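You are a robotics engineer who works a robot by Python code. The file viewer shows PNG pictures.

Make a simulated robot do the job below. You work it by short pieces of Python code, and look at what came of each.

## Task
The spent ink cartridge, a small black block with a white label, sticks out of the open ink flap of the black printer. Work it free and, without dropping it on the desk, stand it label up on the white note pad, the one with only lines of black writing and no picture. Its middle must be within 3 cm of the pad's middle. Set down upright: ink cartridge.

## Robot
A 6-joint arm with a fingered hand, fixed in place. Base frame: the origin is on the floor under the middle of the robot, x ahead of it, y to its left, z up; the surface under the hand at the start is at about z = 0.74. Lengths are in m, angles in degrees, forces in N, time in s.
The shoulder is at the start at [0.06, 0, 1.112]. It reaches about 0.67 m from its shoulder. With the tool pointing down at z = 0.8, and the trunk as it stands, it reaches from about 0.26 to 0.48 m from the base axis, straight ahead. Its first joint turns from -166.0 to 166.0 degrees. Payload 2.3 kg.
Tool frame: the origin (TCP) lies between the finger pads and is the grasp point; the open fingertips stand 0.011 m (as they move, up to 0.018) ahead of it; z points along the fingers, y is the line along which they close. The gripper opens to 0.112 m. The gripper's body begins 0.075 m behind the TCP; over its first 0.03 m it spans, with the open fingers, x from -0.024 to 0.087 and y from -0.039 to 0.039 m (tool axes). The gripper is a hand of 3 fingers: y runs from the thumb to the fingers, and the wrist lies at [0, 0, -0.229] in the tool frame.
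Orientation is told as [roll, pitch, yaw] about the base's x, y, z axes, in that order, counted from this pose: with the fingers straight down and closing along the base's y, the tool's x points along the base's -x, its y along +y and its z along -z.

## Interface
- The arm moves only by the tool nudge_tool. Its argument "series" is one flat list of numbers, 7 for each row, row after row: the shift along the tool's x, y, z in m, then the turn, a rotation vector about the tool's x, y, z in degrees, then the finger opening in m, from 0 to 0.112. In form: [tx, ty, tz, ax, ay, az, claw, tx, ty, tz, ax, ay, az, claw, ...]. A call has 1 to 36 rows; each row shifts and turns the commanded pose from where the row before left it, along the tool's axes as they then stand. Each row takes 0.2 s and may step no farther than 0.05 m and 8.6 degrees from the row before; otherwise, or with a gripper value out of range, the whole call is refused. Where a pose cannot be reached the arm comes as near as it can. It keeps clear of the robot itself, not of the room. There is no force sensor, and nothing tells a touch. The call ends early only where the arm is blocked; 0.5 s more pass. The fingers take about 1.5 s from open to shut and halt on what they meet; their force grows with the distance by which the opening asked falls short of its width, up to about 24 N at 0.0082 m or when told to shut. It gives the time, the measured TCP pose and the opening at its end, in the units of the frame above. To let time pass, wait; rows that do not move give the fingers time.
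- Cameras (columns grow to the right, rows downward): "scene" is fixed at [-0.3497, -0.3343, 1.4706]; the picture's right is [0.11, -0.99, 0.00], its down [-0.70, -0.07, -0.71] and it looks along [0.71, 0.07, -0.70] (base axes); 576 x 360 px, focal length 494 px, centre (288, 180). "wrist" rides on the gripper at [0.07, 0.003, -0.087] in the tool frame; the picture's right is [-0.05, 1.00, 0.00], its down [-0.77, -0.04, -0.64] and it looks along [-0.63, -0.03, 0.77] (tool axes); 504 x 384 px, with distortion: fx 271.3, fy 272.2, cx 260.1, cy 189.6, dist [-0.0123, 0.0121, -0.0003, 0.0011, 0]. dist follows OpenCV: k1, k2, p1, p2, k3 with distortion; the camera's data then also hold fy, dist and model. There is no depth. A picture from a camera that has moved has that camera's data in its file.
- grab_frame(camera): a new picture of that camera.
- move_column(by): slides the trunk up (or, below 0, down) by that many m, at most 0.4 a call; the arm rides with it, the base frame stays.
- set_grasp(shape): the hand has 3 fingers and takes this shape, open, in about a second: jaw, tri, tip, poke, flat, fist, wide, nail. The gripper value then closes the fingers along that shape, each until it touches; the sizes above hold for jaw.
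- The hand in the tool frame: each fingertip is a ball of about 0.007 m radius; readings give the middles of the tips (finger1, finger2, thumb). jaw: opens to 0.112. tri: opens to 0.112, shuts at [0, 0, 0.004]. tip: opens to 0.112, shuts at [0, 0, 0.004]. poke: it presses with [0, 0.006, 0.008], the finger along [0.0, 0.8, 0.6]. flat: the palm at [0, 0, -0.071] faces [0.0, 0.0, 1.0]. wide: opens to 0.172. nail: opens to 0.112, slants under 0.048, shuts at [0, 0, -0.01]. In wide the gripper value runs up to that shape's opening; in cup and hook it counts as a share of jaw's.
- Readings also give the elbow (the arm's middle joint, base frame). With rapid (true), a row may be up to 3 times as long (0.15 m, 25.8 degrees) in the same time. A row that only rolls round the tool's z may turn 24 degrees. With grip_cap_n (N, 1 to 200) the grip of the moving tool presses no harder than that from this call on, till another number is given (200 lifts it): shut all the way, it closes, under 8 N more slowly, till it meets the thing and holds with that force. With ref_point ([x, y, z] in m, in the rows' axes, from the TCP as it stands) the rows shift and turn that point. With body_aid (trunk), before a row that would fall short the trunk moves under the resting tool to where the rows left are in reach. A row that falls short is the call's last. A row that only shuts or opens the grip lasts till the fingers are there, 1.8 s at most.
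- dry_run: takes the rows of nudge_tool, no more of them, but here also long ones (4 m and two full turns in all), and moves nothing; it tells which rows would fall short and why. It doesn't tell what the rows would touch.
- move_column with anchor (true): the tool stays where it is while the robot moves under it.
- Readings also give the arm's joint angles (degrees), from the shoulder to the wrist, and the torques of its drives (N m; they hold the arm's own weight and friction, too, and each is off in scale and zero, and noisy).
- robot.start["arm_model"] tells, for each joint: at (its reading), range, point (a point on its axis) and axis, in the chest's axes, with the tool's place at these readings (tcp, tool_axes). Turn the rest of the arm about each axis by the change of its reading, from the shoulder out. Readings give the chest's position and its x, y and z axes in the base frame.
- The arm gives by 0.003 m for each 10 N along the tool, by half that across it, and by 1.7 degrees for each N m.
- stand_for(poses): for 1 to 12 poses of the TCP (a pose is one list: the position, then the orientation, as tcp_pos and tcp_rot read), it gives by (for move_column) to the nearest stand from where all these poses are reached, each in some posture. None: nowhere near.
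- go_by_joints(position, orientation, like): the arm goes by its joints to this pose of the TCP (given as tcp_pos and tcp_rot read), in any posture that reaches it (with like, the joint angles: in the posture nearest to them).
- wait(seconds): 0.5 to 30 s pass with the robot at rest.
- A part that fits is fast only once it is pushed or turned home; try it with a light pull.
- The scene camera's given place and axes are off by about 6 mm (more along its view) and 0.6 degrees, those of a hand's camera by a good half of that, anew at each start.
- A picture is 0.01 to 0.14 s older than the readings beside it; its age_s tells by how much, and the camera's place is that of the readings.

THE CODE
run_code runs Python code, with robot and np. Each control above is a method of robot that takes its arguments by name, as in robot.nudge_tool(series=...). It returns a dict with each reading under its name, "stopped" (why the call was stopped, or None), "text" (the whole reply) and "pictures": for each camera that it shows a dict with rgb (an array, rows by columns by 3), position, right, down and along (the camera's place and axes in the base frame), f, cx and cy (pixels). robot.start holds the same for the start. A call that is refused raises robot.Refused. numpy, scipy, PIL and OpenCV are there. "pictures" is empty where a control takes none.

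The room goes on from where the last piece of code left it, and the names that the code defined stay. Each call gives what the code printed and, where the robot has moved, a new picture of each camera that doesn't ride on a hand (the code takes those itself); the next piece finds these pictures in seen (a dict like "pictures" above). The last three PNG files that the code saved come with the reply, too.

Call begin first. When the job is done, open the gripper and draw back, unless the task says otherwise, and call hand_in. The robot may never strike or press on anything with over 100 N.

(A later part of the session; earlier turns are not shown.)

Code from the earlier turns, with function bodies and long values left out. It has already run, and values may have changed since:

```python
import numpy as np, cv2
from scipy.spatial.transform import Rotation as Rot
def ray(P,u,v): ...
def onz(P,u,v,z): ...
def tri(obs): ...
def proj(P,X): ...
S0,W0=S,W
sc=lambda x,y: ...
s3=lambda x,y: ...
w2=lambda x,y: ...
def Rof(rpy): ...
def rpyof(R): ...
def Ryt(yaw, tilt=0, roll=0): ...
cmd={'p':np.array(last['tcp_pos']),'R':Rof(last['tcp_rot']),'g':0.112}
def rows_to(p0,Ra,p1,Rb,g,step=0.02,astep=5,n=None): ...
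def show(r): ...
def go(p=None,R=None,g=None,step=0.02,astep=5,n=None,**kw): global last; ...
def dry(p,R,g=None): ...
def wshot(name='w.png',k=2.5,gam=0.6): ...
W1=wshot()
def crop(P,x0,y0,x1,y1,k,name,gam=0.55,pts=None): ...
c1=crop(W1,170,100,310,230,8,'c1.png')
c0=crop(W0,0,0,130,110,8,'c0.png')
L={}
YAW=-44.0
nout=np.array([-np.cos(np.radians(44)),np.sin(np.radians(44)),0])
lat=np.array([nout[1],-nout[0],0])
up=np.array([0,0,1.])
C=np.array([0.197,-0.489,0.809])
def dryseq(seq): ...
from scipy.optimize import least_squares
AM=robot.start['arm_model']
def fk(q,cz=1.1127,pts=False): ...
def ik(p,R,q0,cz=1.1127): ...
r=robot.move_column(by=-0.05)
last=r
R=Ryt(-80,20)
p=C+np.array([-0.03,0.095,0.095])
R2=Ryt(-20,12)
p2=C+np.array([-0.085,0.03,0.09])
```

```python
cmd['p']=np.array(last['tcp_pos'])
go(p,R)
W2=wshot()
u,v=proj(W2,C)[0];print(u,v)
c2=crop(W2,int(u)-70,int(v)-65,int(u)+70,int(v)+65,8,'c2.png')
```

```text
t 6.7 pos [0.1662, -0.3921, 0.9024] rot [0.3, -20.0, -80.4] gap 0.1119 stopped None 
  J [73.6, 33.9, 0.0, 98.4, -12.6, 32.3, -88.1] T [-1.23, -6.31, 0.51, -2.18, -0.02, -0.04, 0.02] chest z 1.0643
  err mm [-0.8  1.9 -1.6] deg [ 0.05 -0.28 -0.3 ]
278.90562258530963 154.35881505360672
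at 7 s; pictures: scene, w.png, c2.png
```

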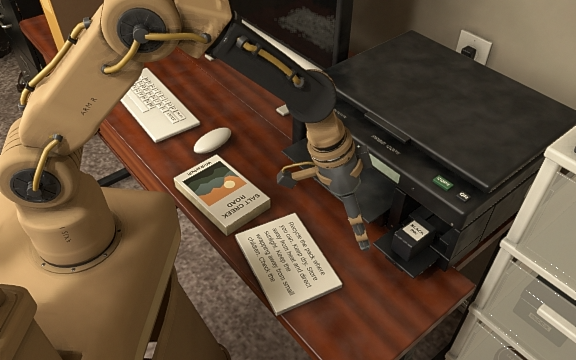

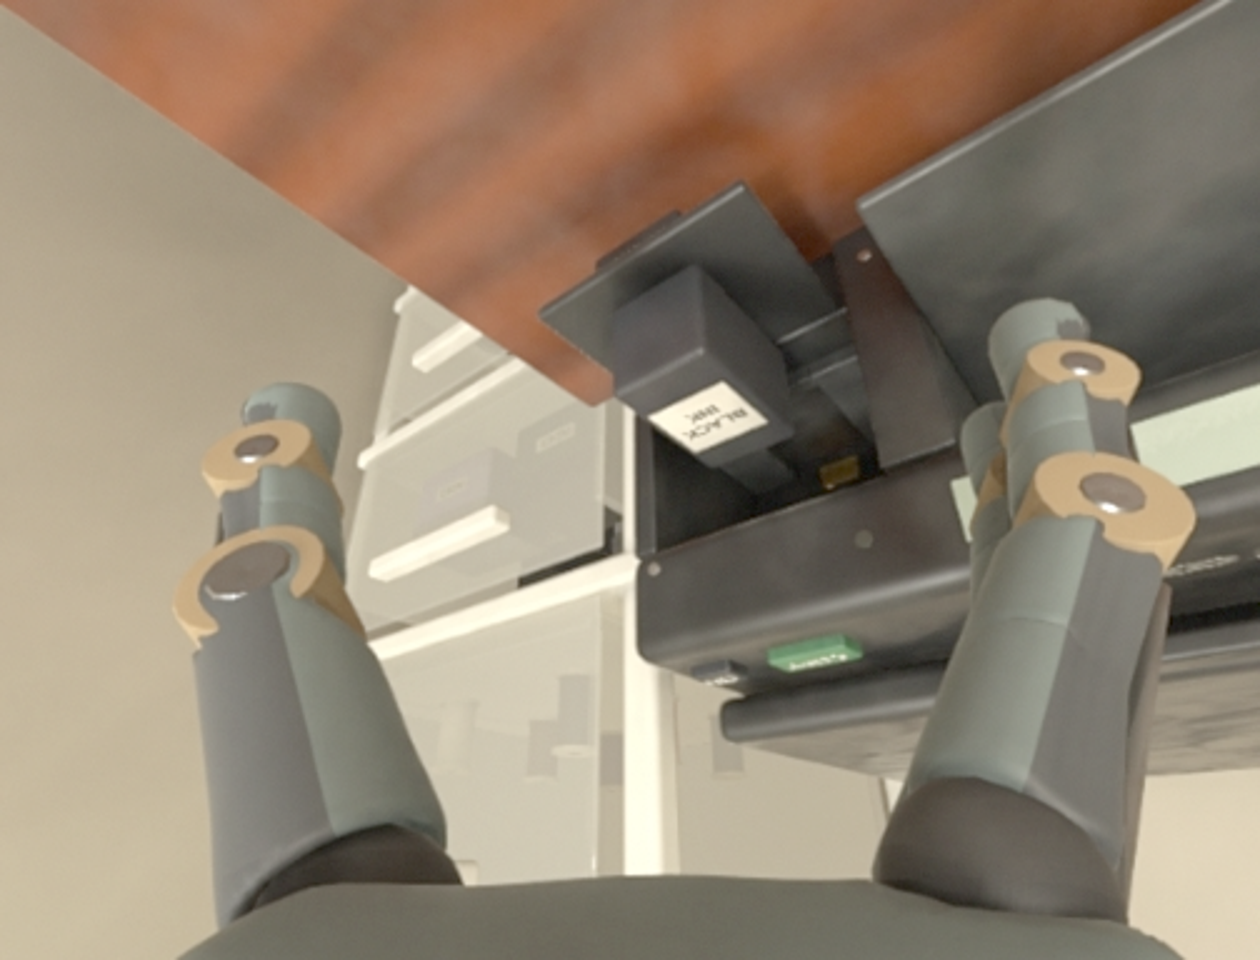

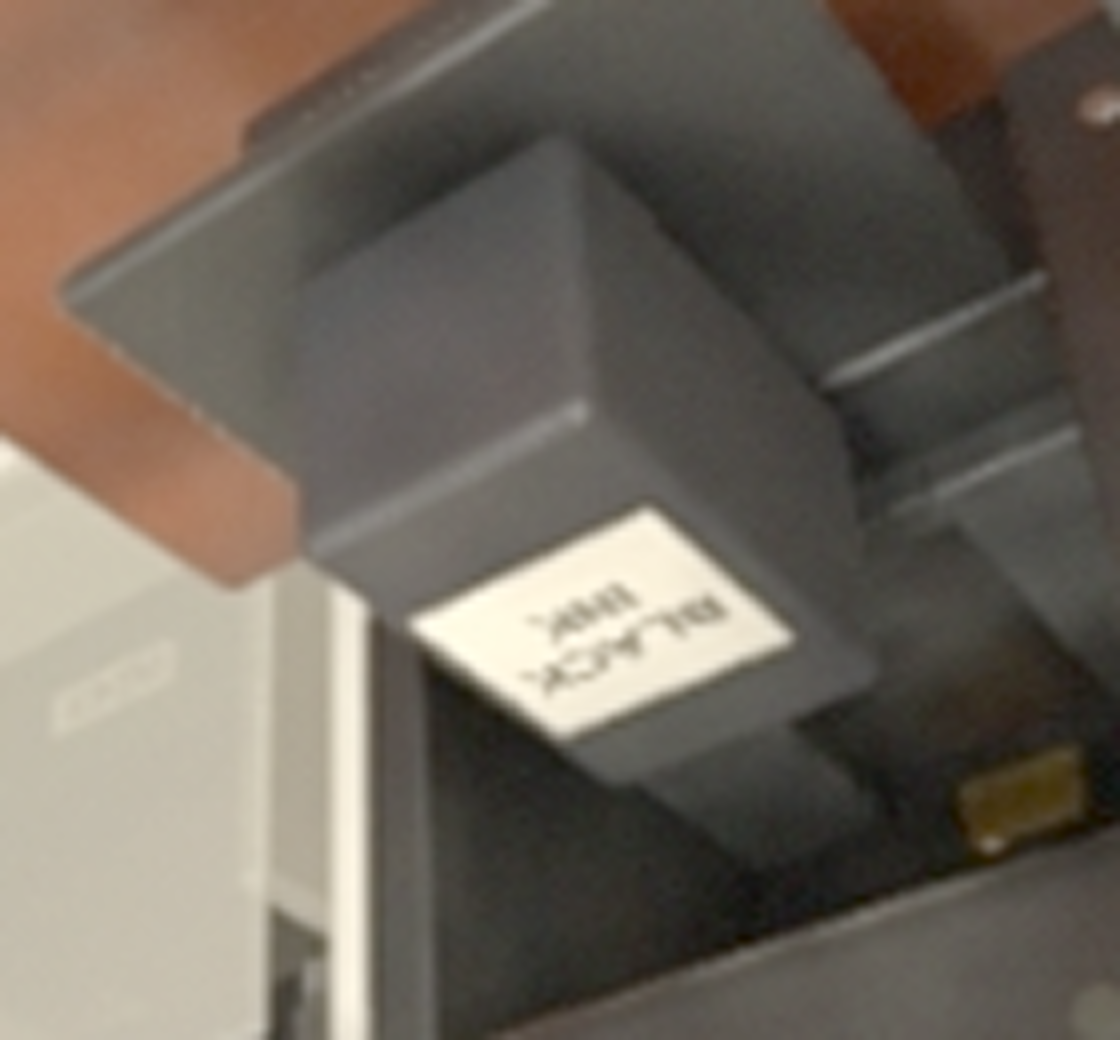

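```python
for n,obs in [('lab BL',[c0(349,418),c1(631,668),c2(797,637)]),('lab BR',[c0(87,236),c1(394,677),c2(562,742)]),('lab FR',[c0(146,37),c1(363,488),c2(408,624)]),('lab FL',[c0(417,236),c1(617,482),c2(650,503)]),
 ('top FL',[c0(482,150),c1(645,368),c2(590,412)]),('bot FL',[c0(628,104),c1(638,222),c2(565,132)]),('top BL',[c0(355,515),c1(660,745),c2(880,678)]),('top BR',[c0(62,325),c1(398,752),c2(612,788)]),
 ('top FR',[c1(328,380),c2(300,555)]),('bot FR',[c1(375,232),c2(300,285)]),
 ('flap FR',[c1(172,132),c2(58,297)]),('sill L',[c0(708,558),c1(852,550),c2(1045,275)]),('screw',[c0(832,561),c1(923,465),c2(1100,106)])]:
    p,e=tri(obs); L[n]=p; print(n,p,e)
labc=np.mean([L['lab '+k] for k in('BL','BR','FR','FL')],0);print(labc)
d=(L['lab FR']+L['lab FL']-L['lab BR']-L['lab BL']);print(np.degrees(np.arctan2(d[1],-d[0])))
d=(L['lab BL']+L['lab FL']-L['lab BR']-L['lab FR']);print(np.degrees(np.arctan2(d[0],d[1])))
TILT=23
RG=Ryt(YAW,TILT)
G=np.array([labc[0],labc[1],0.813])+0.005*nout
go(G-0.08*RG[:,2],RG)
W3=wshot()
u,v=proj(W3,C)[0];print(u,v)
c3=crop(W3,int(u)-80,int(v)-70,int(u)+80,int(v)+70,7,'c3.png')
```

```text
lab BL [ 0.2222 -0.4936  0.8207] [0.0023, 0.0011, 0.0016]
lab BR [ 0.1991 -0.517   0.8208] [0.0021, 0.0008, 0.0015]
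lab FR [ 0.1777 -0.4959  0.8195] [0.0019, 0.0005, 0.0014]
lab FL [ 0.2006 -0.472   0.8203] [0.0022, 0.0011, 0.0014]
top FL [ 0.1909 -0.4558  0.823 ] [0.0023, 0.0011, 0.0015]
bot FL [ 0.1903 -0.4574  0.7828] [0.0023, 0.0006, 0.0018]
top BL [ 0.2347 -0.5013  0.8201] [0.0018, 0.0011, 0.0013]
top BR [ 0.2087 -0.5287  0.8195] [0.0012, 0.0007, 0.0007]
top FR [ 0.1661 -0.4878  0.8161] [0.0002, 0.0002]
bot FR [ 0.1658 -0.4852  0.779 ] [0.0001, 0.0001]
flap FR [ 0.1372 -0.4945  0.7746] [0.0001, 0.0001]
sill L [ 0.2536 -0.4783  0.777 ] [0.0018, 0.0013, 0.0015]
screw [ 0.2588 -0.4663  0.7611] [0.0017, 0.0011, 0.0015]
[ 0.1999 -0.4946  0.8203]
44.82326861742281
44.19176740002549
t 8.7 pos [0.1726, -0.4676, 0.8841] rot [0.5, -22.9, -44.3] gap 0.1119 stopped None 
  J [83.2, 56.7, 0.0, 60.5, 5.4, 54.6, -155.1] T [-0.65, -8.15, 0.48, -2.01, 0.2, -0.03, 0.05] chest z 1.0643
  err mm [-1.2  1.9 -2.5] deg [ 0.4  -0.25 -0.11]
258.8623789085924 107.96317828083743
at 9 s; pictures: scene, w.png, c3.png
```

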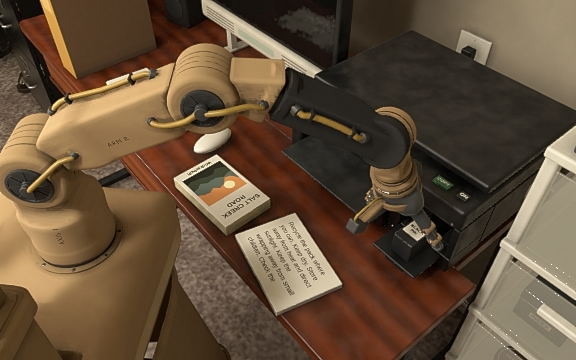

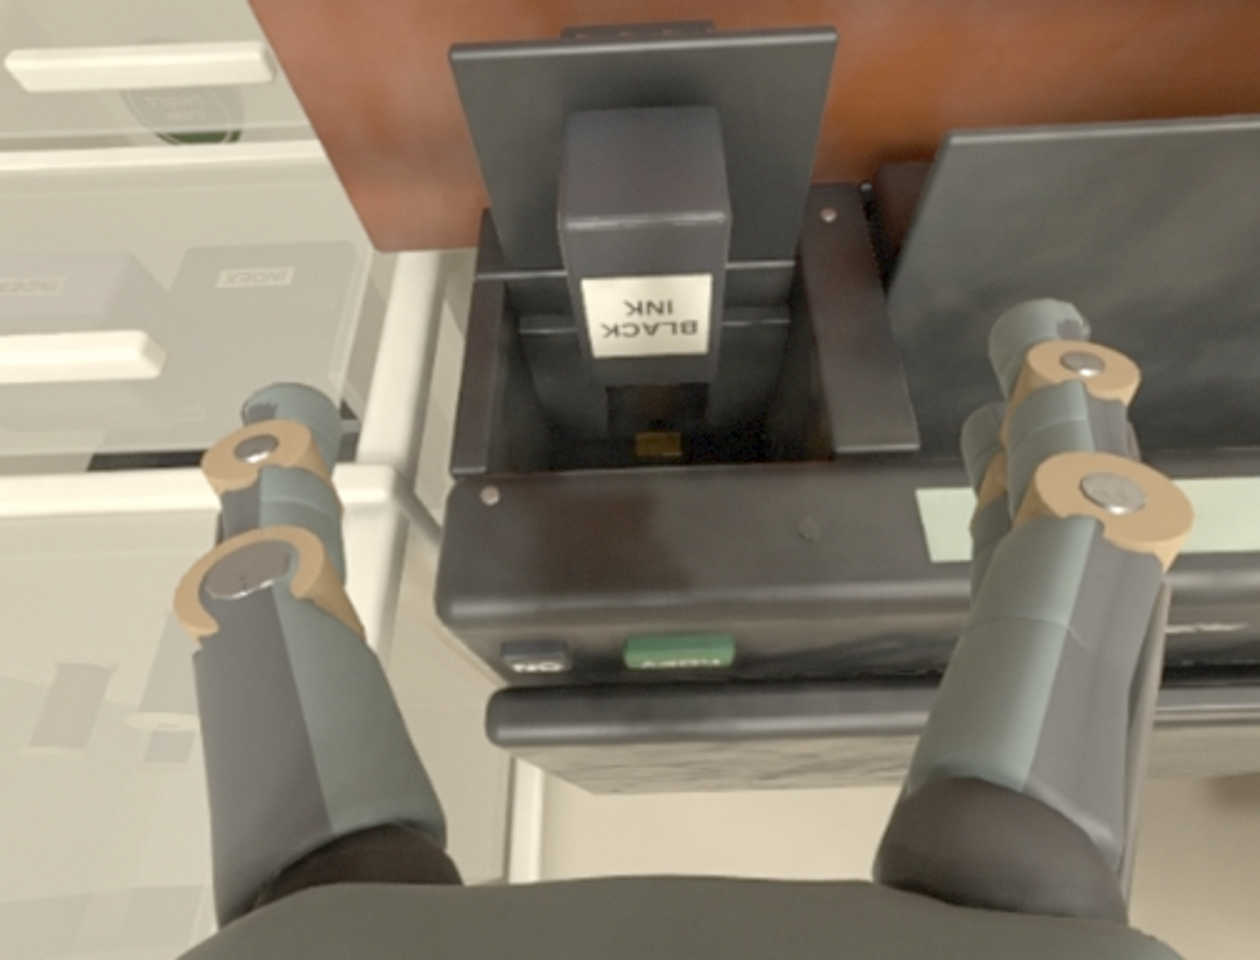

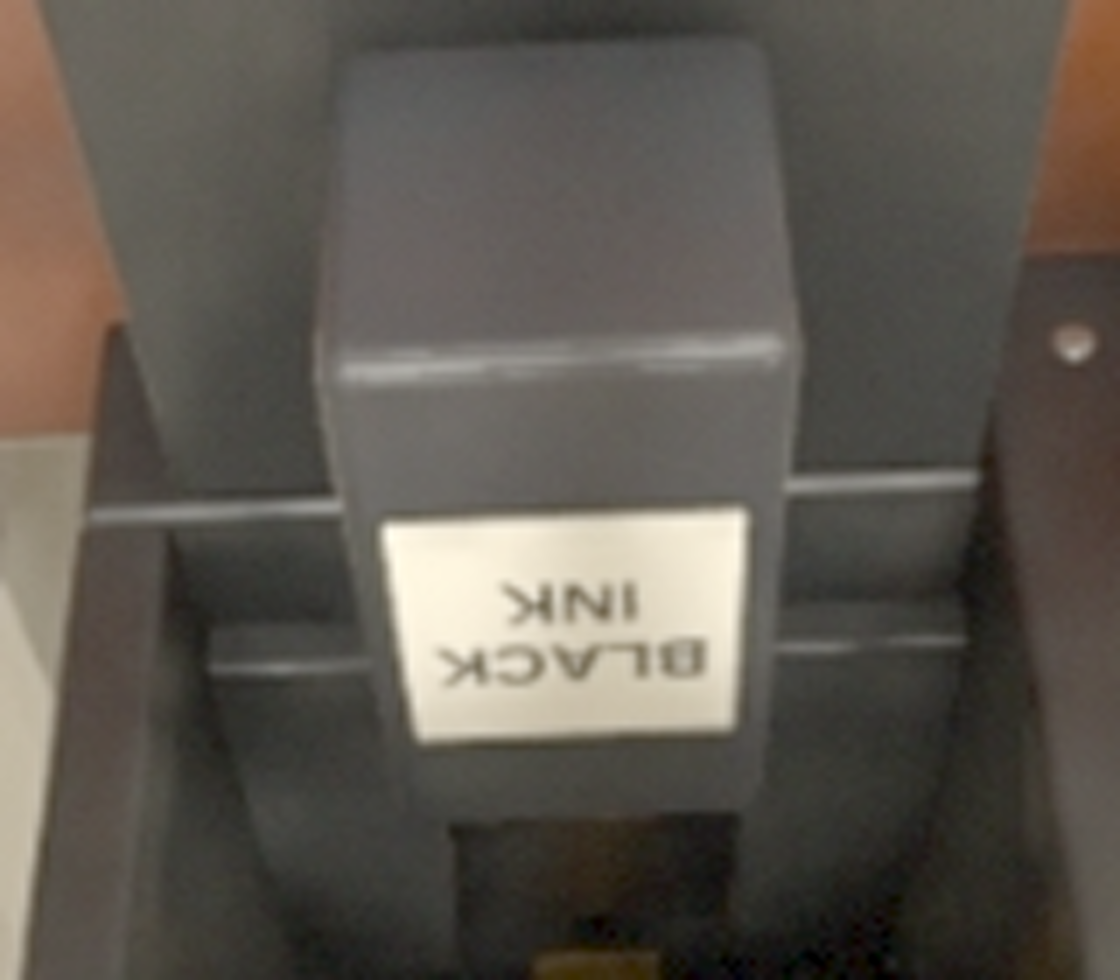

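```python
w25=lambda P:(lambda X,Y:(P,X/2.5-0.5,Y/2.5-0.5))
a1,a2,a3=w25(W1),w25(W2),w25(W3)
b0=lambda X,Y:(W0,X/2-.5,Y/2-.5)
OBS={'lab BL':[c0(349,418),c1(631,668),c2(797,637),c3(735,730),sc(515,402)],
'lab BR':[c0(87,236),c1(394,677),c2(562,742),c3(417,743),sc(634,495)],
'lab FR':[c0(146,37),c1(363,488),c2(408,624),c3(381,523),sc(540,568)],
'lab FL':[c0(417,236),c1(617,482),c2(650,503),c3(749,510),sc(420,474)],
'screw':[c0(832,561),c1(923,465),c2(1100,106),c3(1073,343),sc(339,443)],
'screw2':[c1(150,921),a2(654,569),a3(489,495),sc(817,435)],
'led':[c0(283,695),c1(810,975),a2(863,539),a3(809,529),sc(502,152)],
'flap FL':[c0(866,172),c1(836,112),a2(742,183),a3(836,31),sc(185,590)],
'flap FR':[c1(172,132),c2(58,297),a3(449,49),sc(510,862)],
'tray FR':[c0(960,424),c1(1053,268),a2(857,204),a3(948,133),s3(1107,668)],
'disp lo':[c0(563,812),c1(1042,912),a2(950,480),a3(916,489),sc(385,110)],
'disp hi':[b0(120,218),a1(756,574),a3(931,561),sc(402,42)],
'pad c1':[b0(468,153),a1(1060,145),s3(886,639)],
'pad c2':[b0(615,41),s3(706,705)],
'pad c4':[a1(646,52),s3(1026,852)],
'desk':[a1(416,424),c2(232,590),a3(376,251),s3(1425,857)],
'book':[b0(689,308),s3(652,464)],'book2':[b0(537,181),s3(809,597)],'trayFL':[b0(528,326),s3(849,455)],
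}
def corr(P,x):
    Q=dict(P);B=np.array([P['right'],P['down'],P['along']]).T
    d=x[:6] if 'dist' in P else x[6:12]
    B2=B@Rot.from_rotvec(d[3:]).as_matrix()
    Q['position']=np.array(P['position'])+B@d[:3];Q['right'],Q['down'],Q['along']=B2.T
    return Q
def bundle(OBS):
    names=list(OBS);X0=np.array([tri(OBS[n])[0] for n in names])
    def f(x):
        X=x[12:].reshape(-1,3);r=[]
        for n,p in zip(names,X):
            for P,u,v in OBS[n]:
                r+=list((proj(corr(P,x),p)[0]-[u,v])/0.5)
        r+=list(x[:3]/0.003)+list(x[3:6]/np.radians(.35))+list(x[6:9]/0.006)+list(x[9:12]/np.radians(.6))
        return np.array(r)
    s=least_squares(f,np.r_[np.zeros(12),X0.ravel()],loss='soft_l1',x_scale=0.001)
    print('rms px',np.sqrt(np.mean(s.fun[:-12]**2))*.5,'wrist',s.x[:3],np.degrees(s.x[3:6]),'scene',s.x[6:9],np.degrees(s.x[9:12]))
    return s.x[:12],dict(zip(names,s.x[12:].reshape(-1,3)))
XC,PT=bundle(OBS)
for n,p in PT.items(): print(n,p,'n',round(p@nout,4),'lat',round(p@lat,4))
```

```text
rms px 0.5443569401813457 wrist [-0.003   0.0021  0.0004] [ 0.2555  0.7921 -0.3242] scene [0.0073 0.0058 0.0095] [-0.1598 -0.198  -0.3604]
lab BL [ 0.2242 -0.4948  0.8195] n -0.505 lat -0.2001
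lab BR [ 0.2012 -0.5172  0.8204] n -0.504 lat -0.2323
lab FR [ 0.1796 -0.4962  0.8198] n -0.4738 lat -0.2322
lab FL [ 0.2023 -0.4737  0.8192] n -0.4746 lat -0.2002
screw [ 0.2618 -0.4683  0.7569] n -0.5137 lat -0.155
screw2 [ 0.1882 -0.5447  0.8572] n -0.5138 lat -0.2611
led [ 0.2466 -0.4844  0.8705] n -0.5139 lat -0.1771
flap FL [ 0.2019 -0.4308  0.7742] n -0.4445 lat -0.1696
flap FR [ 0.1381 -0.4954  0.7755] n -0.4435 lat -0.2604
tray FR [ 0.2335 -0.4219  0.7902] n -0.4611 lat -0.1413
disp lo [ 0.2673 -0.463   0.8601] n -0.5139 lat -0.1474
disp hi [ 0.2681 -0.4638  0.8799] n -0.515 lat -0.1474
pad c1 [ 0.2775 -0.2849  0.7574] n -0.3976 lat -0.0122
pad c2 [ 0.2131 -0.1828  0.7494] n -0.2803 lat 0.0166
pad c4 [ 0.1324 -0.3806  0.7453] n -0.3597 lat -0.1818
desk [ 0.1653 -0.6098  0.7325] n -0.5425 lat -0.3238
book [ 0.4088 -0.1077  0.7656] n -0.3689 lat 0.2065
book2 [ 0.2969 -0.2353  0.7635] n -0.377 lat 0.037
trayFL [ 0.4052 -0.2462  0.7907] n -0.4625 lat 0.1044
at 9 s; pictures: none, as the robot has not moved
```

```python
def sync():
    cmd['p']=np.array(last['tcp_pos']);cmd['R']=Rof(last['tcp_rot'])
labc=np.mean([PT['lab '+k] for k in('BL','BR','FR','FL')],0);print(labc)
d=(PT['lab FR']+PT['lab FL']-PT['lab BR']-PT['lab BL']);print(np.degrees(np.arctan2(d[1],-d[0])))
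d=(PT['lab BL']+PT['lab FL']-PT['lab BR']-PT['lab FR']);print(np.degrees(np.arctan2(d[0],d[1])))
YAW=-44.5
nout=np.array([-np.cos(np.radians(-YAW)),np.sin(np.radians(-YAW)),0]); lat=np.array([nout[1],-nout[0],0])
RG=Ryt(YAW,TILT)
G=np.array([labc[0],labc[1],0.804])+0.006*nout
sync()
go(G-0.08*RG[:,2],RG,g=0.075,n=4)
go(G-0.04*RG[:,2],RG,step=0.01)
print(last['fingertips'])
W4=wshot()
c4=crop(W4,160,20,360,200,6,'c4.png',pts=None)
S=robot.grab_frame(camera='scene')['pictures']['scene']
_=crop(S,340,160,480,290,8,'sc.png')
```

```text
[ 0.2018 -0.4954  0.8197]
44.07375047882982
45.56644597257792
t 10.0 pos [0.1753, -0.471, 0.8769] rot [-0.3, -23.0, -44.0] gap 0.0757 stopped None 
  J [82.6, 57.8, 0.0, 60.2, 5.7, 52.7, -154.1] T [-0.51, -8.0, 0.3, -2.07, 0.13, -0.05, 0.02] chest z 1.0643
  err mm [ 0.  -1.7 -0.7] deg [-0.2   0.19  0.38]
t 11.4 pos [0.187, -0.4821, 0.8412] rot [-0.3, -23.0, -44.0] gap 0.0755 stopped None 
  J [81.4, 67.3, 0.0, 50.8, 5.4, 52.1, -152.5] T [-0.55, -8.1, 0.54, -2.08, 0.17, -0.05, 0.02] chest z 1.0643
  err mm [ 0.6 -1.8  0.4] deg [-0.2   0.19  0.38]
[[0.0106, 0.0434, 0.0051], [-0.0104, 0.0441, 0.0052], [0.0002, -0.0446, 0.0042]]
at 11 s; pictures: scene, w.png, c4.png, sc.png
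```

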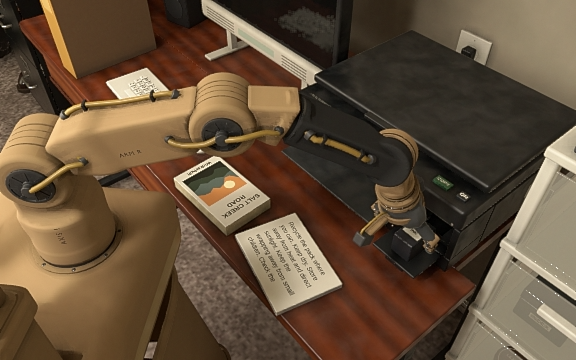

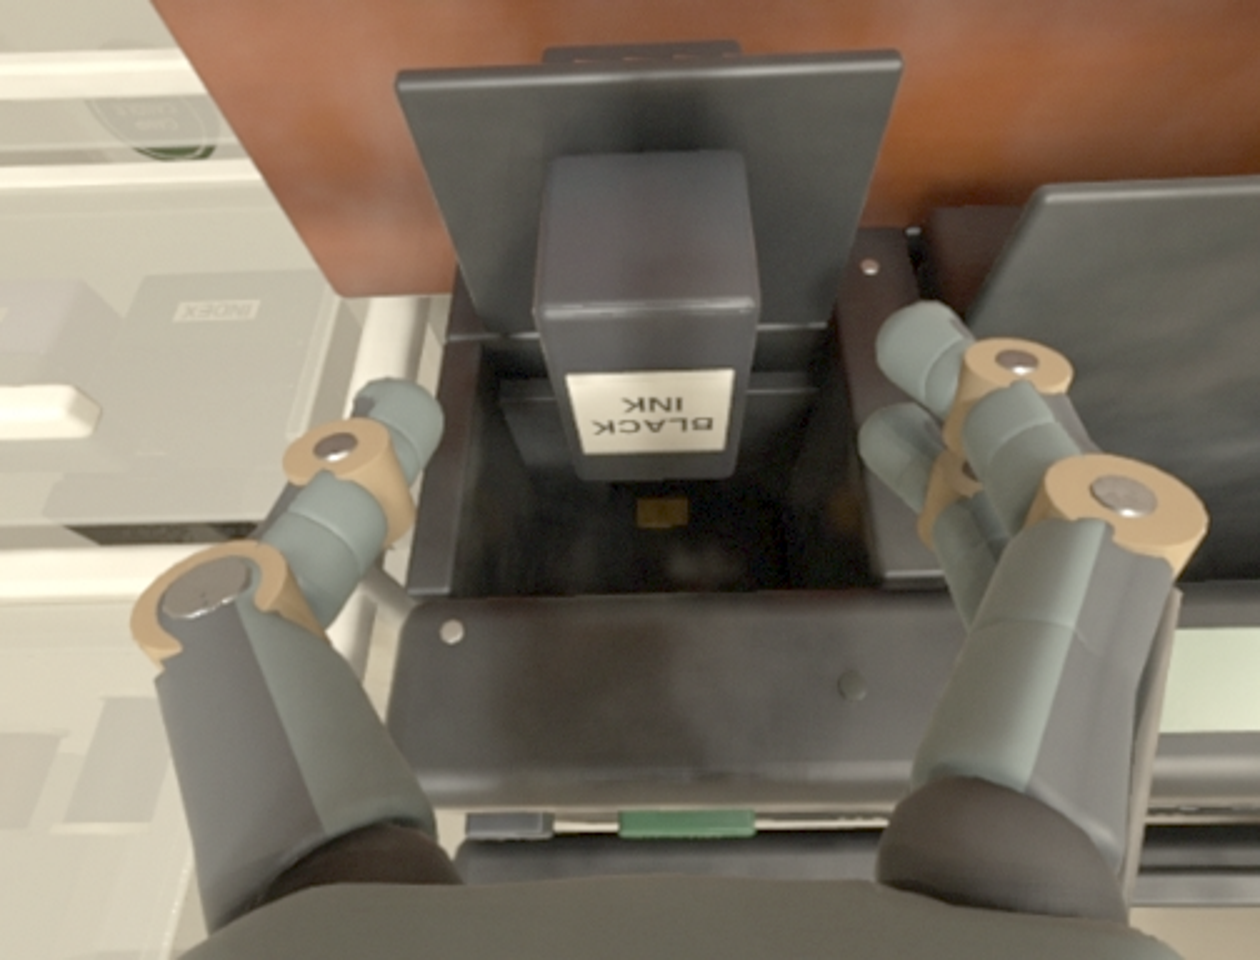

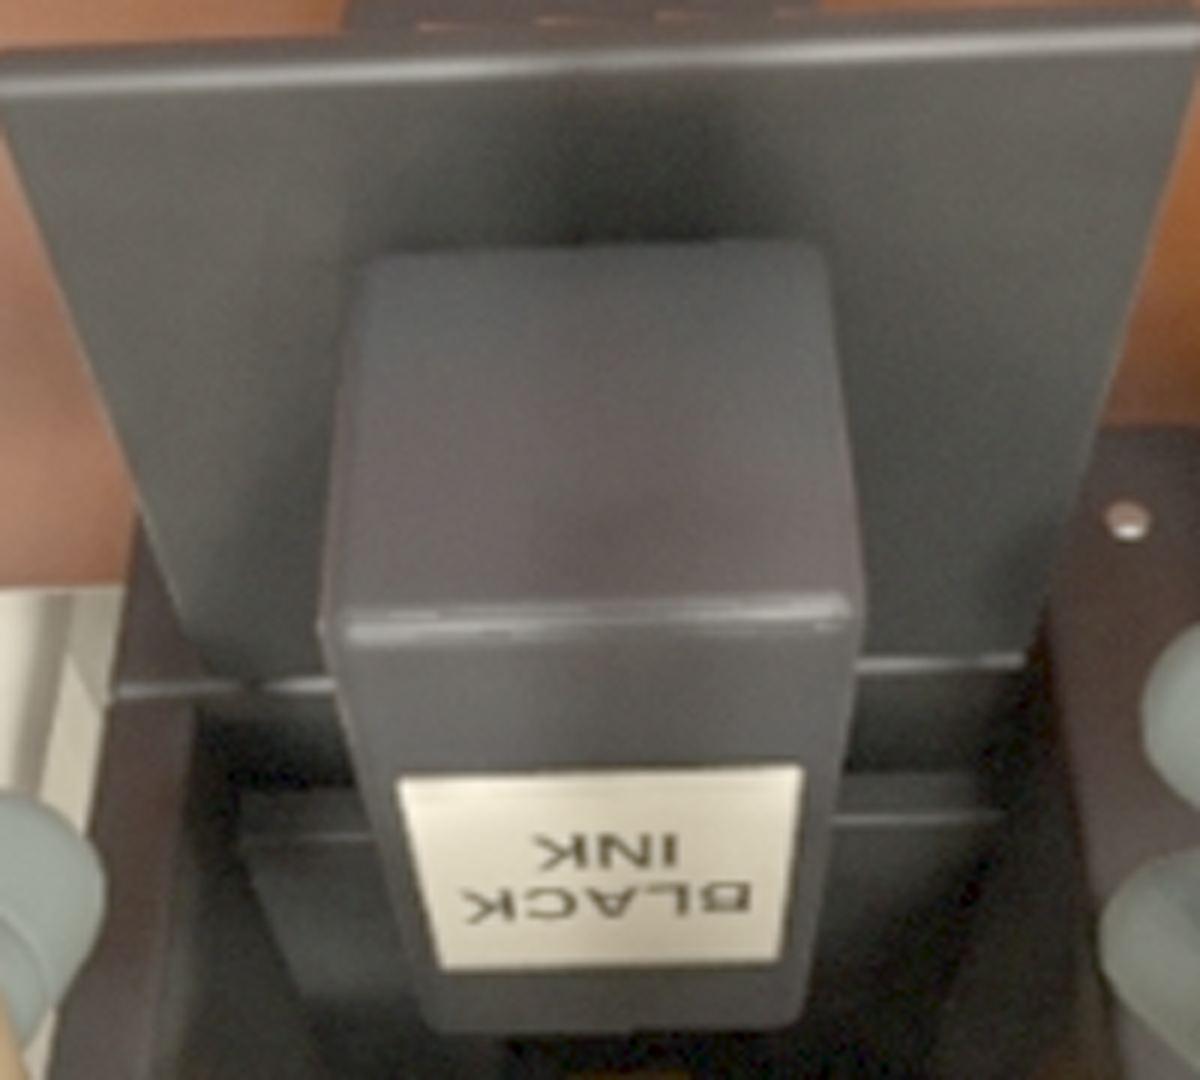

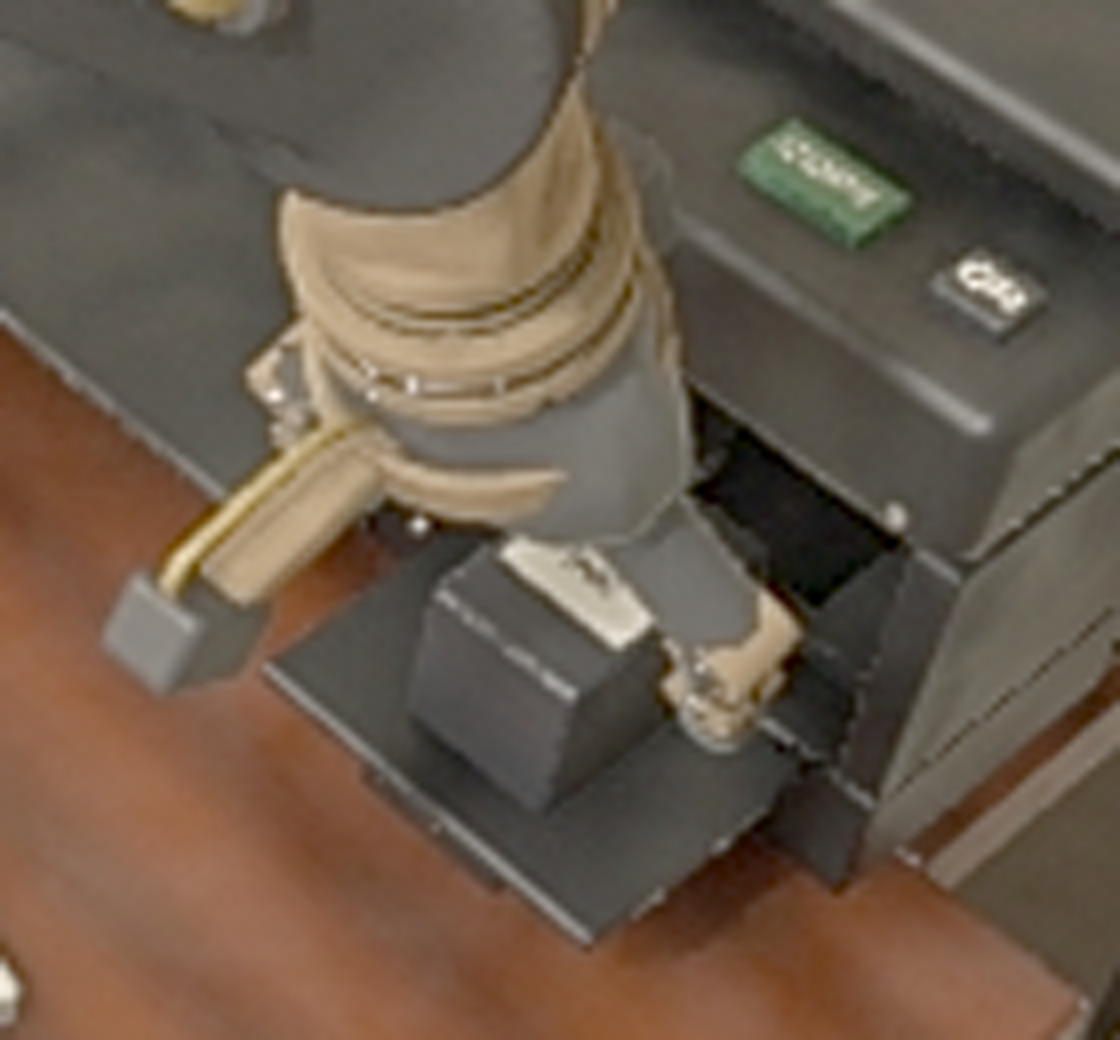

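```python
a4=w25(W4)
for n,o in [('lab BL',c4(779,960)),('lab BR',c4(441,970)),('lab FR',c4(397,779)),('lab FL',c4(803,766)),('screw',c4(1127,520)),('screw2',a4(451,631)),('led',a4(851,685)),('flap FL',a4(901,56)),('flap FR',a4(396,77)),('tray FR',a4(1041,188)),('desk',a4(341,296))]:
    OBS[n].append(o)
OBS['bot FL']=[c0(628,104),c1(638,222),c2(565,132),c3(762,35),c4(826,238)]
OBS['bot FR']=[c1(375,232),c2(300,285),c3(345,55),c4(358,258)]
XC,PT=bundle(OBS)
for n,p in PT.items(): print(n,p,'n',round(p@nout,4),'lat',round(p@lat,4))
Rm=Rof(last['tcp_rot']);pm=np.array(last['tcp_pos'])
tips=np.array(last['fingertips'])@Rm.T+pm
print((proj(W4,tips)+.5)*2.5,(proj(corr(W4,XC),tips)+.5)*2.5)
print('G',G,G@nout,G@lat,'tcp lat',pm@lat)
```

```text
rms px 1.1474244197758543 wrist [0.0019 0.0062 0.0009] [ 0.3669 -0.0791 -0.5039] scene [0.0033 0.0021 0.0083] [-0.2354  0.1728 -0.51  ]
lab BL [ 0.2257 -0.4971  0.822 ] n -0.5094 lat -0.1964
lab BR [ 0.2024 -0.5195  0.823 ] n -0.5085 lat -0.2287
lab FR [ 0.1808 -0.4978  0.823 ] n -0.4779 lat -0.2283
lab FL [ 0.2038 -0.4755  0.8221] n -0.4787 lat -0.1963
screw [ 0.2632 -0.4709  0.7592] n -0.5178 lat -0.1514
screw2 [ 0.1898 -0.5464  0.8602] n -0.5183 lat -0.2567
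led [ 0.2489 -0.4872  0.8724] n -0.519 lat -0.173
flap FL [ 0.2036 -0.4331  0.7766] n -0.4488 lat -0.1662
flap FR [ 0.1391 -0.4969  0.7789] n -0.4475 lat -0.2569
tray FR [ 0.2356 -0.4244  0.7919] n -0.4656 lat -0.1376
disp lo [ 0.2687 -0.4633  0.8637] n -0.5164 lat -0.1422
disp hi [ 0.27   -0.464   0.8832] n -0.5178 lat -0.1418
pad c1 [ 0.2817 -0.2873  0.7548] n -0.4023 lat -0.0075
pad c2 [ 0.2165 -0.184   0.7488] n -0.2834 lat 0.0205
pad c4 [ 0.1347 -0.3827  0.7464] n -0.3643 lat -0.1786
desk [ 0.165  -0.6116  0.7366] n -0.5464 lat -0.3206
book [ 0.4133 -0.1096  0.764 ] n -0.3717 lat 0.2115
book2 [ 0.3004 -0.237   0.7634] n -0.3804 lat 0.0415
trayFL [ 0.4092 -0.2483  0.7905] n -0.4659 lat 0.1097
bot FL [ 0.1933 -0.4611  0.7837] n -0.4611 lat -0.1934
bot FR [ 0.1675 -0.4863  0.7851] n -0.4603 lat -0.2294
[[925.6842 390.3936]
 [905.2275 489.5006]
 [400.9503 464.8428]] [[917.7972 357.2659]
 [897.6141 461.247 ]
 [389.661  430.6826]]
G [ 0.1976 -0.4912  0.804 ] -0.4852165351430361 -0.21190505668364584 tcp lat -0.2127880091131588
at 11 s; pictures: none, as the robot has not moved
```

```python
def bundle2(OBS,fixed):
    names=list(OBS);X0=np.array([tri(OBS[n])[0] for n in names])
    pics=[];
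    for n in names:
        for P,u,v in OBS[n]:
            if 'dist' in P and not any(P is Q for Q in pics): pics.append(P)
    k=len(pics)
    def cam(P,x):
        for i,Q in enumerate(pics):
            if Q is P: 
                y=x[:12].copy();y[:6]+=x[12+6*i:18+6*i];return corr(P,y)
        return corr(P,x)
    def f(x):
        X=x[12+6*k:].reshape(-1,3);r=[];cs={}
        for n,p in zip(names,X):
            for P,u,v in OBS[n]:
                if id(P) not in cs: cs[id(P)]=cam(P,x)
                r+=list((proj(cs[id(P)],p)[0]-[u,v])/0.5)
        m=len(r)
        for (P,u,v),p in fixed: r+=list((proj(corr(P,x),p)[0]-[u,v])/2.)
        r+=list(x[:3]/0.004)+list(x[3:6]/np.radians(.4))+list(x[6:9]/0.006)+list(x[9:12]/np.radians(.6))
        r+=list((x[12:12+6*k].reshape(-1,6)/([0.001]*3+[np.radians(.3)]*3)).ravel())
        f.m=m
        return np.array(r)
    s=least_squares(f,np.r_[np.zeros(12+6*k),X0.ravel()],loss='soft_l1',x_scale=0.001,max_nfev=60)
    print('rms px',np.sqrt(np.mean(s.fun[:f.m]**2))*.5,'wrist',s.x[:3],np.degrees(s.x[3:6]),'scene',s.x[6:9],np.degrees(s.x[9:12]))
    print('fixed',s.fun[f.m:f.m+2*len(fixed)]*2)
    print(s.x[12:12+6*k].reshape(-1,6)*[1000,1000,1000,57,57,57])
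    return s.x[:12],dict(zip(names,s.x[12+6*k:].reshape(-1,3)))
FIX=[(a4(922,347),tips[0]),(a4(897,443),tips[1]),(a4(400,420),tips[2])]
XC,PT=bundle2(OBS,FIX)
for n,p in PT.items(): print(n,p,'n',round(p@nout,4),'lat',round(p@lat,4))
```

```text
rms px 0.2318441380050156 wrist [ 0.0007  0.0079 -0.0019] [ 0.0618 -0.1211 -0.0997] scene [0.0026 0.0014 0.0029] [-0.1182  0.2795 -0.2918]
fixed [-1.3779 -1.0062  0.8956  1.6676  1.1111  0.2156]
[[ 0.0048  0.3952 -0.4007 -0.0099 -0.0008  0.0078]
 [-0.7139 -0.7181  1.2039  0.1519 -0.1029 -0.143 ]
 [ 0.683  -0.4156 -0.5527 -0.02    0.0914  0.1136]
 [-1.8001  0.2283 -0.1562 -0.0097 -0.0907 -0.0724]
 [ 0.8113  0.3485 -0.1129  0.0091 -0.0495  0.039 ]]
lab BL [ 0.2257 -0.4983  0.8245] n -0.5103 lat -0.1972
lab BR [ 0.2022 -0.521   0.8252] n -0.5094 lat -0.2298
lab FR [ 0.1807 -0.4992  0.8249] n -0.4787 lat -0.2294
lab FL [ 0.2039 -0.4766  0.8243] n -0.4795 lat -0.197
screw [ 0.2641 -0.4725  0.7609] n -0.5196 lat -0.1519
screw2 [ 0.1885 -0.5479  0.8632] n -0.5185 lat -0.2587
led [ 0.2484 -0.4877  0.876 ] n -0.519 lat -0.1738
flap FL [ 0.204  -0.4333  0.7786] n -0.4492 lat -0.1661
flap FR [ 0.1385 -0.4982  0.7796] n -0.4479 lat -0.2583
tray FR [ 0.2362 -0.4248  0.7942] n -0.4662 lat -0.1375
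disp lo [ 0.2694 -0.4663  0.8656] n -0.519 lat -0.1437
disp hi [ 0.2698 -0.4668  0.8858] n -0.5197 lat -0.1438
pad c1 [ 0.2852 -0.2883  0.7507] n -0.4055 lat -0.0057
pad c2 [ 0.2193 -0.1835  0.7491] n -0.285 lat 0.0228
pad c4 [ 0.1335 -0.384   0.7501] n -0.3644 lat -0.1802
desk [ 0.1641 -0.6137  0.738 ] n -0.5472 lat -0.3227
book [ 0.4204 -0.1086  0.7627] n -0.376 lat 0.2172
book2 [ 0.3036 -0.2375  0.7638] n -0.383 lat 0.0434
trayFL [ 0.4141 -0.2496  0.7905] n -0.4703 lat 0.1123
bot FL [ 0.1936 -0.4621  0.7849] n -0.462 lat -0.1939
bot FR [ 0.1673 -0.4895  0.784 ] n -0.4624 lat -0.2319
at 11 s; pictures: none, as the robot has not moved
```

```python
labc=np.mean([PT['lab '+k] for k in('BL','BR','FR','FL')],0);print(labc)
G=np.array([labc[0],labc[1],0.808])+0.006*nout
sync()
go(G,RG,step=0.007)
print('G',G,'lat err',(np.array(last['tcp_pos'])-G)@lat)
W5=wshot()
S=robot.grab_frame(camera='scene')['pictures']['scene']
_=crop(S,340,160,480,290,8,'sc.png')
```

```text
[ 0.2031 -0.4988  0.8247]
t 12.8 pos [0.1985, -0.4938, 0.808] rot [-0.2, -22.9, -44.7] gap 0.0755 stopped None 
  J [79.9, 80.1, 0.0, 32.8, 1.6, 57.5, -149.7] T [-0.77, -8.88, 0.37, -1.97, 0.2, -0.12, 0.04] chest z 1.0643
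  err mm [-0.4  0.7  0. ] deg [-0.06  0.2  -0.28]
G [ 0.1989 -0.4945  0.808 ] lat err 0.00028862957479004926
at 13 s; pictures: scene, w.png, sc.png
```

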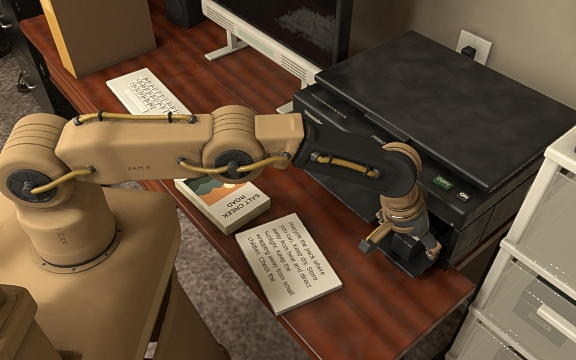

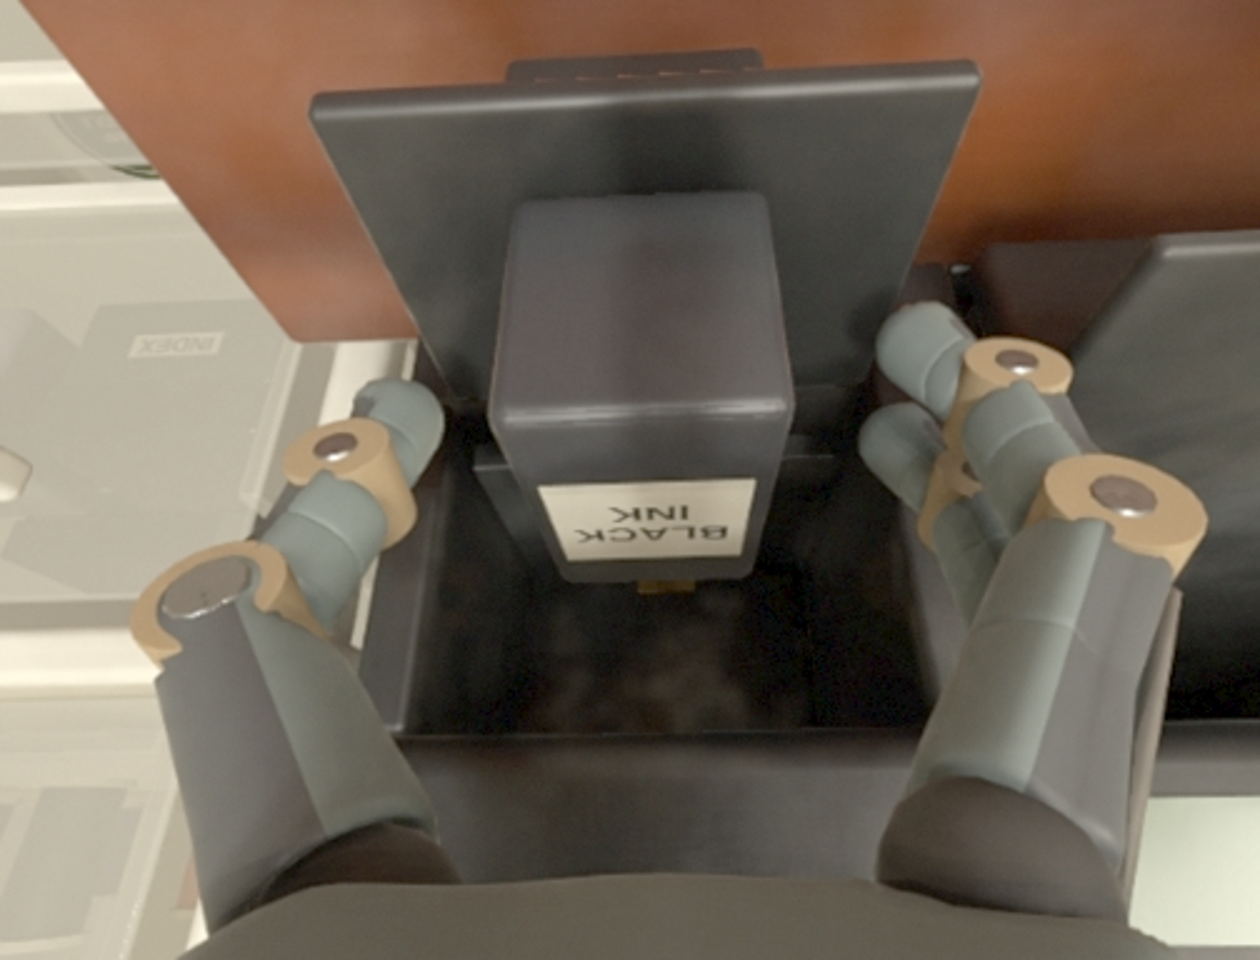

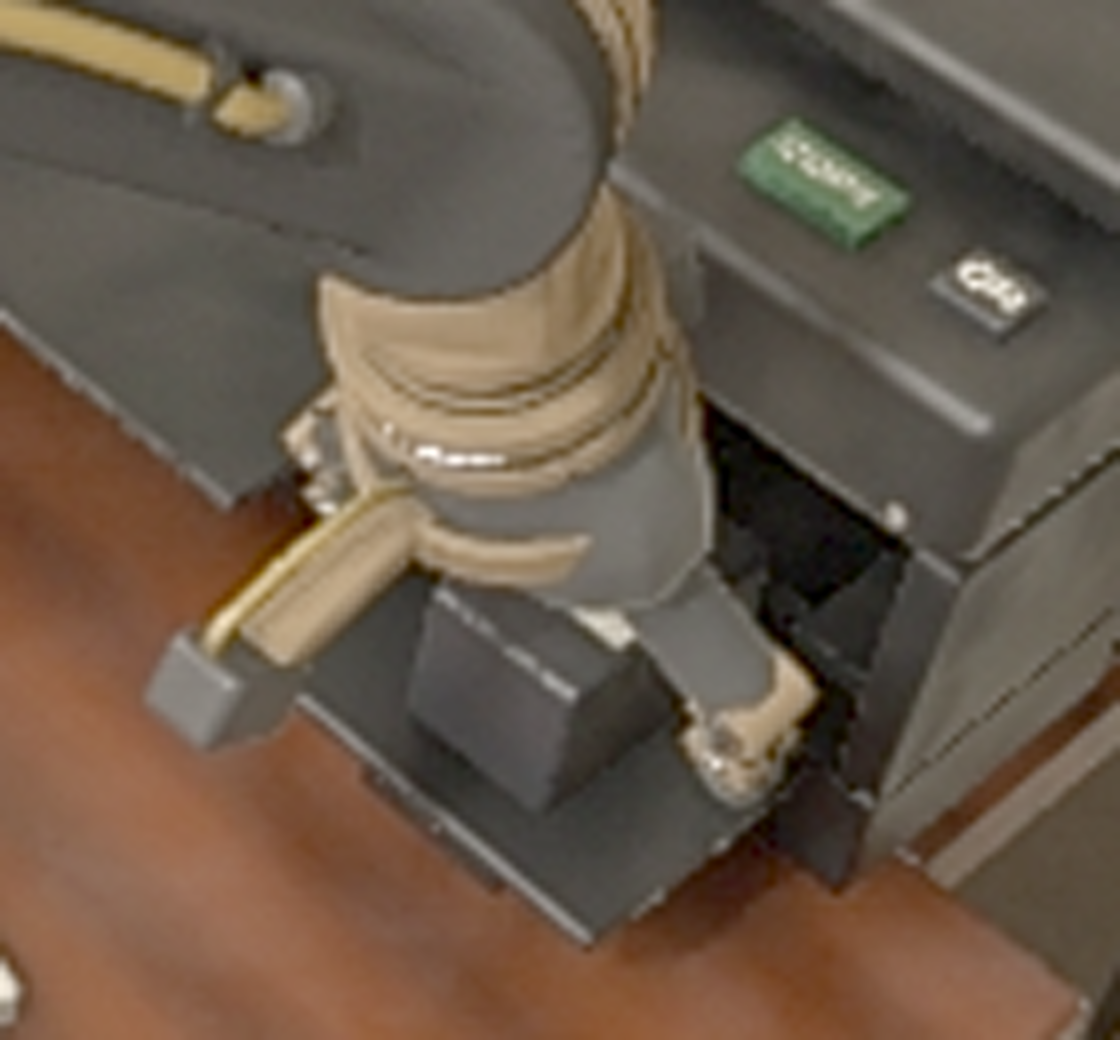

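```python
go(g=0.05,n=2)
go(g=0.0,n=3,grip_cap_n=18)
print(last['fingertips'])
W6=wshot()
```

```text
t 14.3 pos [0.1985, -0.4937, 0.808] rot [-0.2, -22.9, -44.8] gap 0.0489 stopped None 
  J [80.0, 80.0, 0.0, 33.0, 1.7, 57.3, -149.7] T [-0.73, -8.46, 0.6, -2.23, 0.13, -0.04, 0.02] chest z 1.0643
  err mm [-0.4  0.8  0. ] deg [-0.06  0.2  -0.38]
t 15.7 pos [0.1987, -0.4939, 0.8076] rot [-0.2, -22.9, -44.8] gap 0.0357 stopped None 
  J [79.9, 80.3, 0.0, 32.5, 1.6, 57.6, -149.7] T [-0.72, -8.47, 0.57, -2.42, 0.15, -0.04, 0.04] chest z 1.0642
  err mm [-0.2  0.6 -0.4] deg [-0.06  0.2  -0.38]
[[0.0104, 0.0238, 0.0041], [-0.0089, 0.0236, 0.0038], [-0.0005, -0.0252, 0.003]]
at 16 s; pictures: scene, w.png
```

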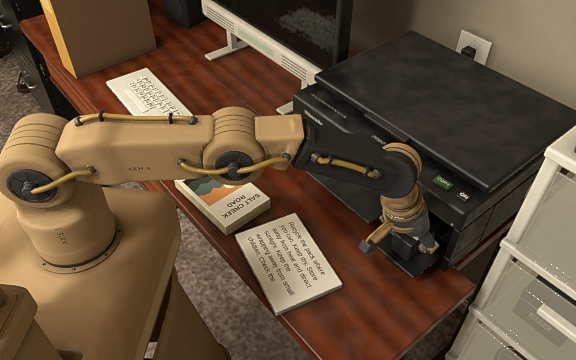

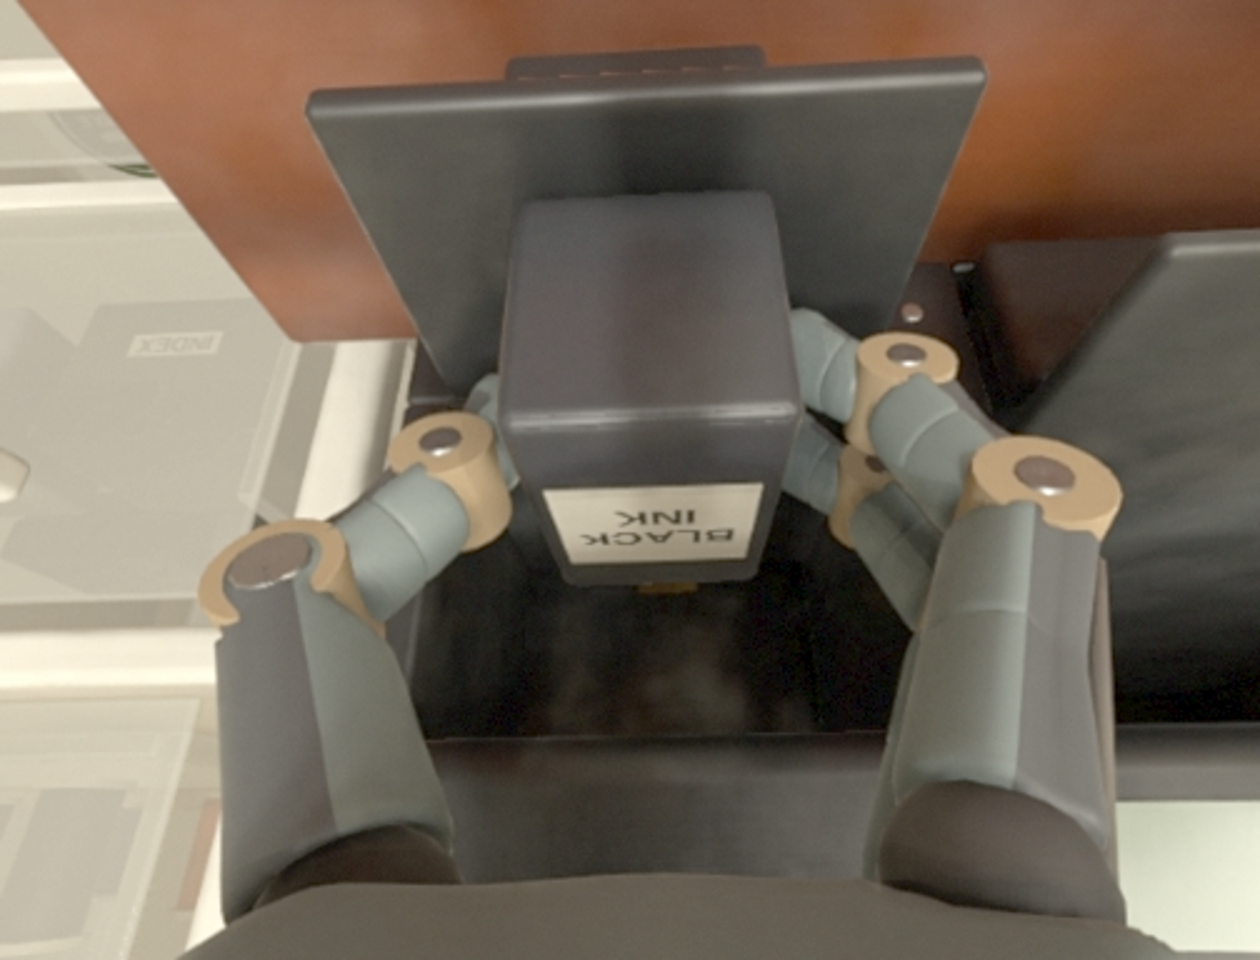

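```python
def labpx(P):
    im=P['rgb'].astype(float);g=im.mean(2);sub=g[150:260,190:330]
    m=(sub>0.6*np.percentile(sub,97)).astype(np.uint8)
    n,lb,st,ce=cv2.connectedComponentsWithStats(m);i=1+np.argmax(st[1:,4])
    return st[i,:4]+[190,150,0,0],(ce[i]+[190,150]).round(1)
print(labpx(W6))
go(G+0.008*nout+0.001*up,step=0.002)
print(last['fingertips'])
W7=wshot();print(labpx(W7))
```

```text
(array([217, 194,  88,  31]), array([260.9, 207.9]))
t 17.1 pos [0.1922, -0.4884, 0.8089] rot [-0.2, -23.0, -44.7] gap 0.0357 stopped None 
  J [80.5, 76.0, 0.0, 41.4, 4.6, 52.5, -150.8] T [-0.75, -8.63, 0.48, -2.47, 0.09, 0.02, 0.02] chest z 1.0643
  err mm [-0.9  0.5 -0.1] deg [-0.13  0.13 -0.28]
[[0.0104, 0.0238, 0.0041], [-0.0089, 0.0236, 0.0038], [-0.0005, -0.0252, 0.003]]
(array([217, 194,  88,  31]), array([260.8, 207.9]))
at 17 s; pictures: scene, w.png
```

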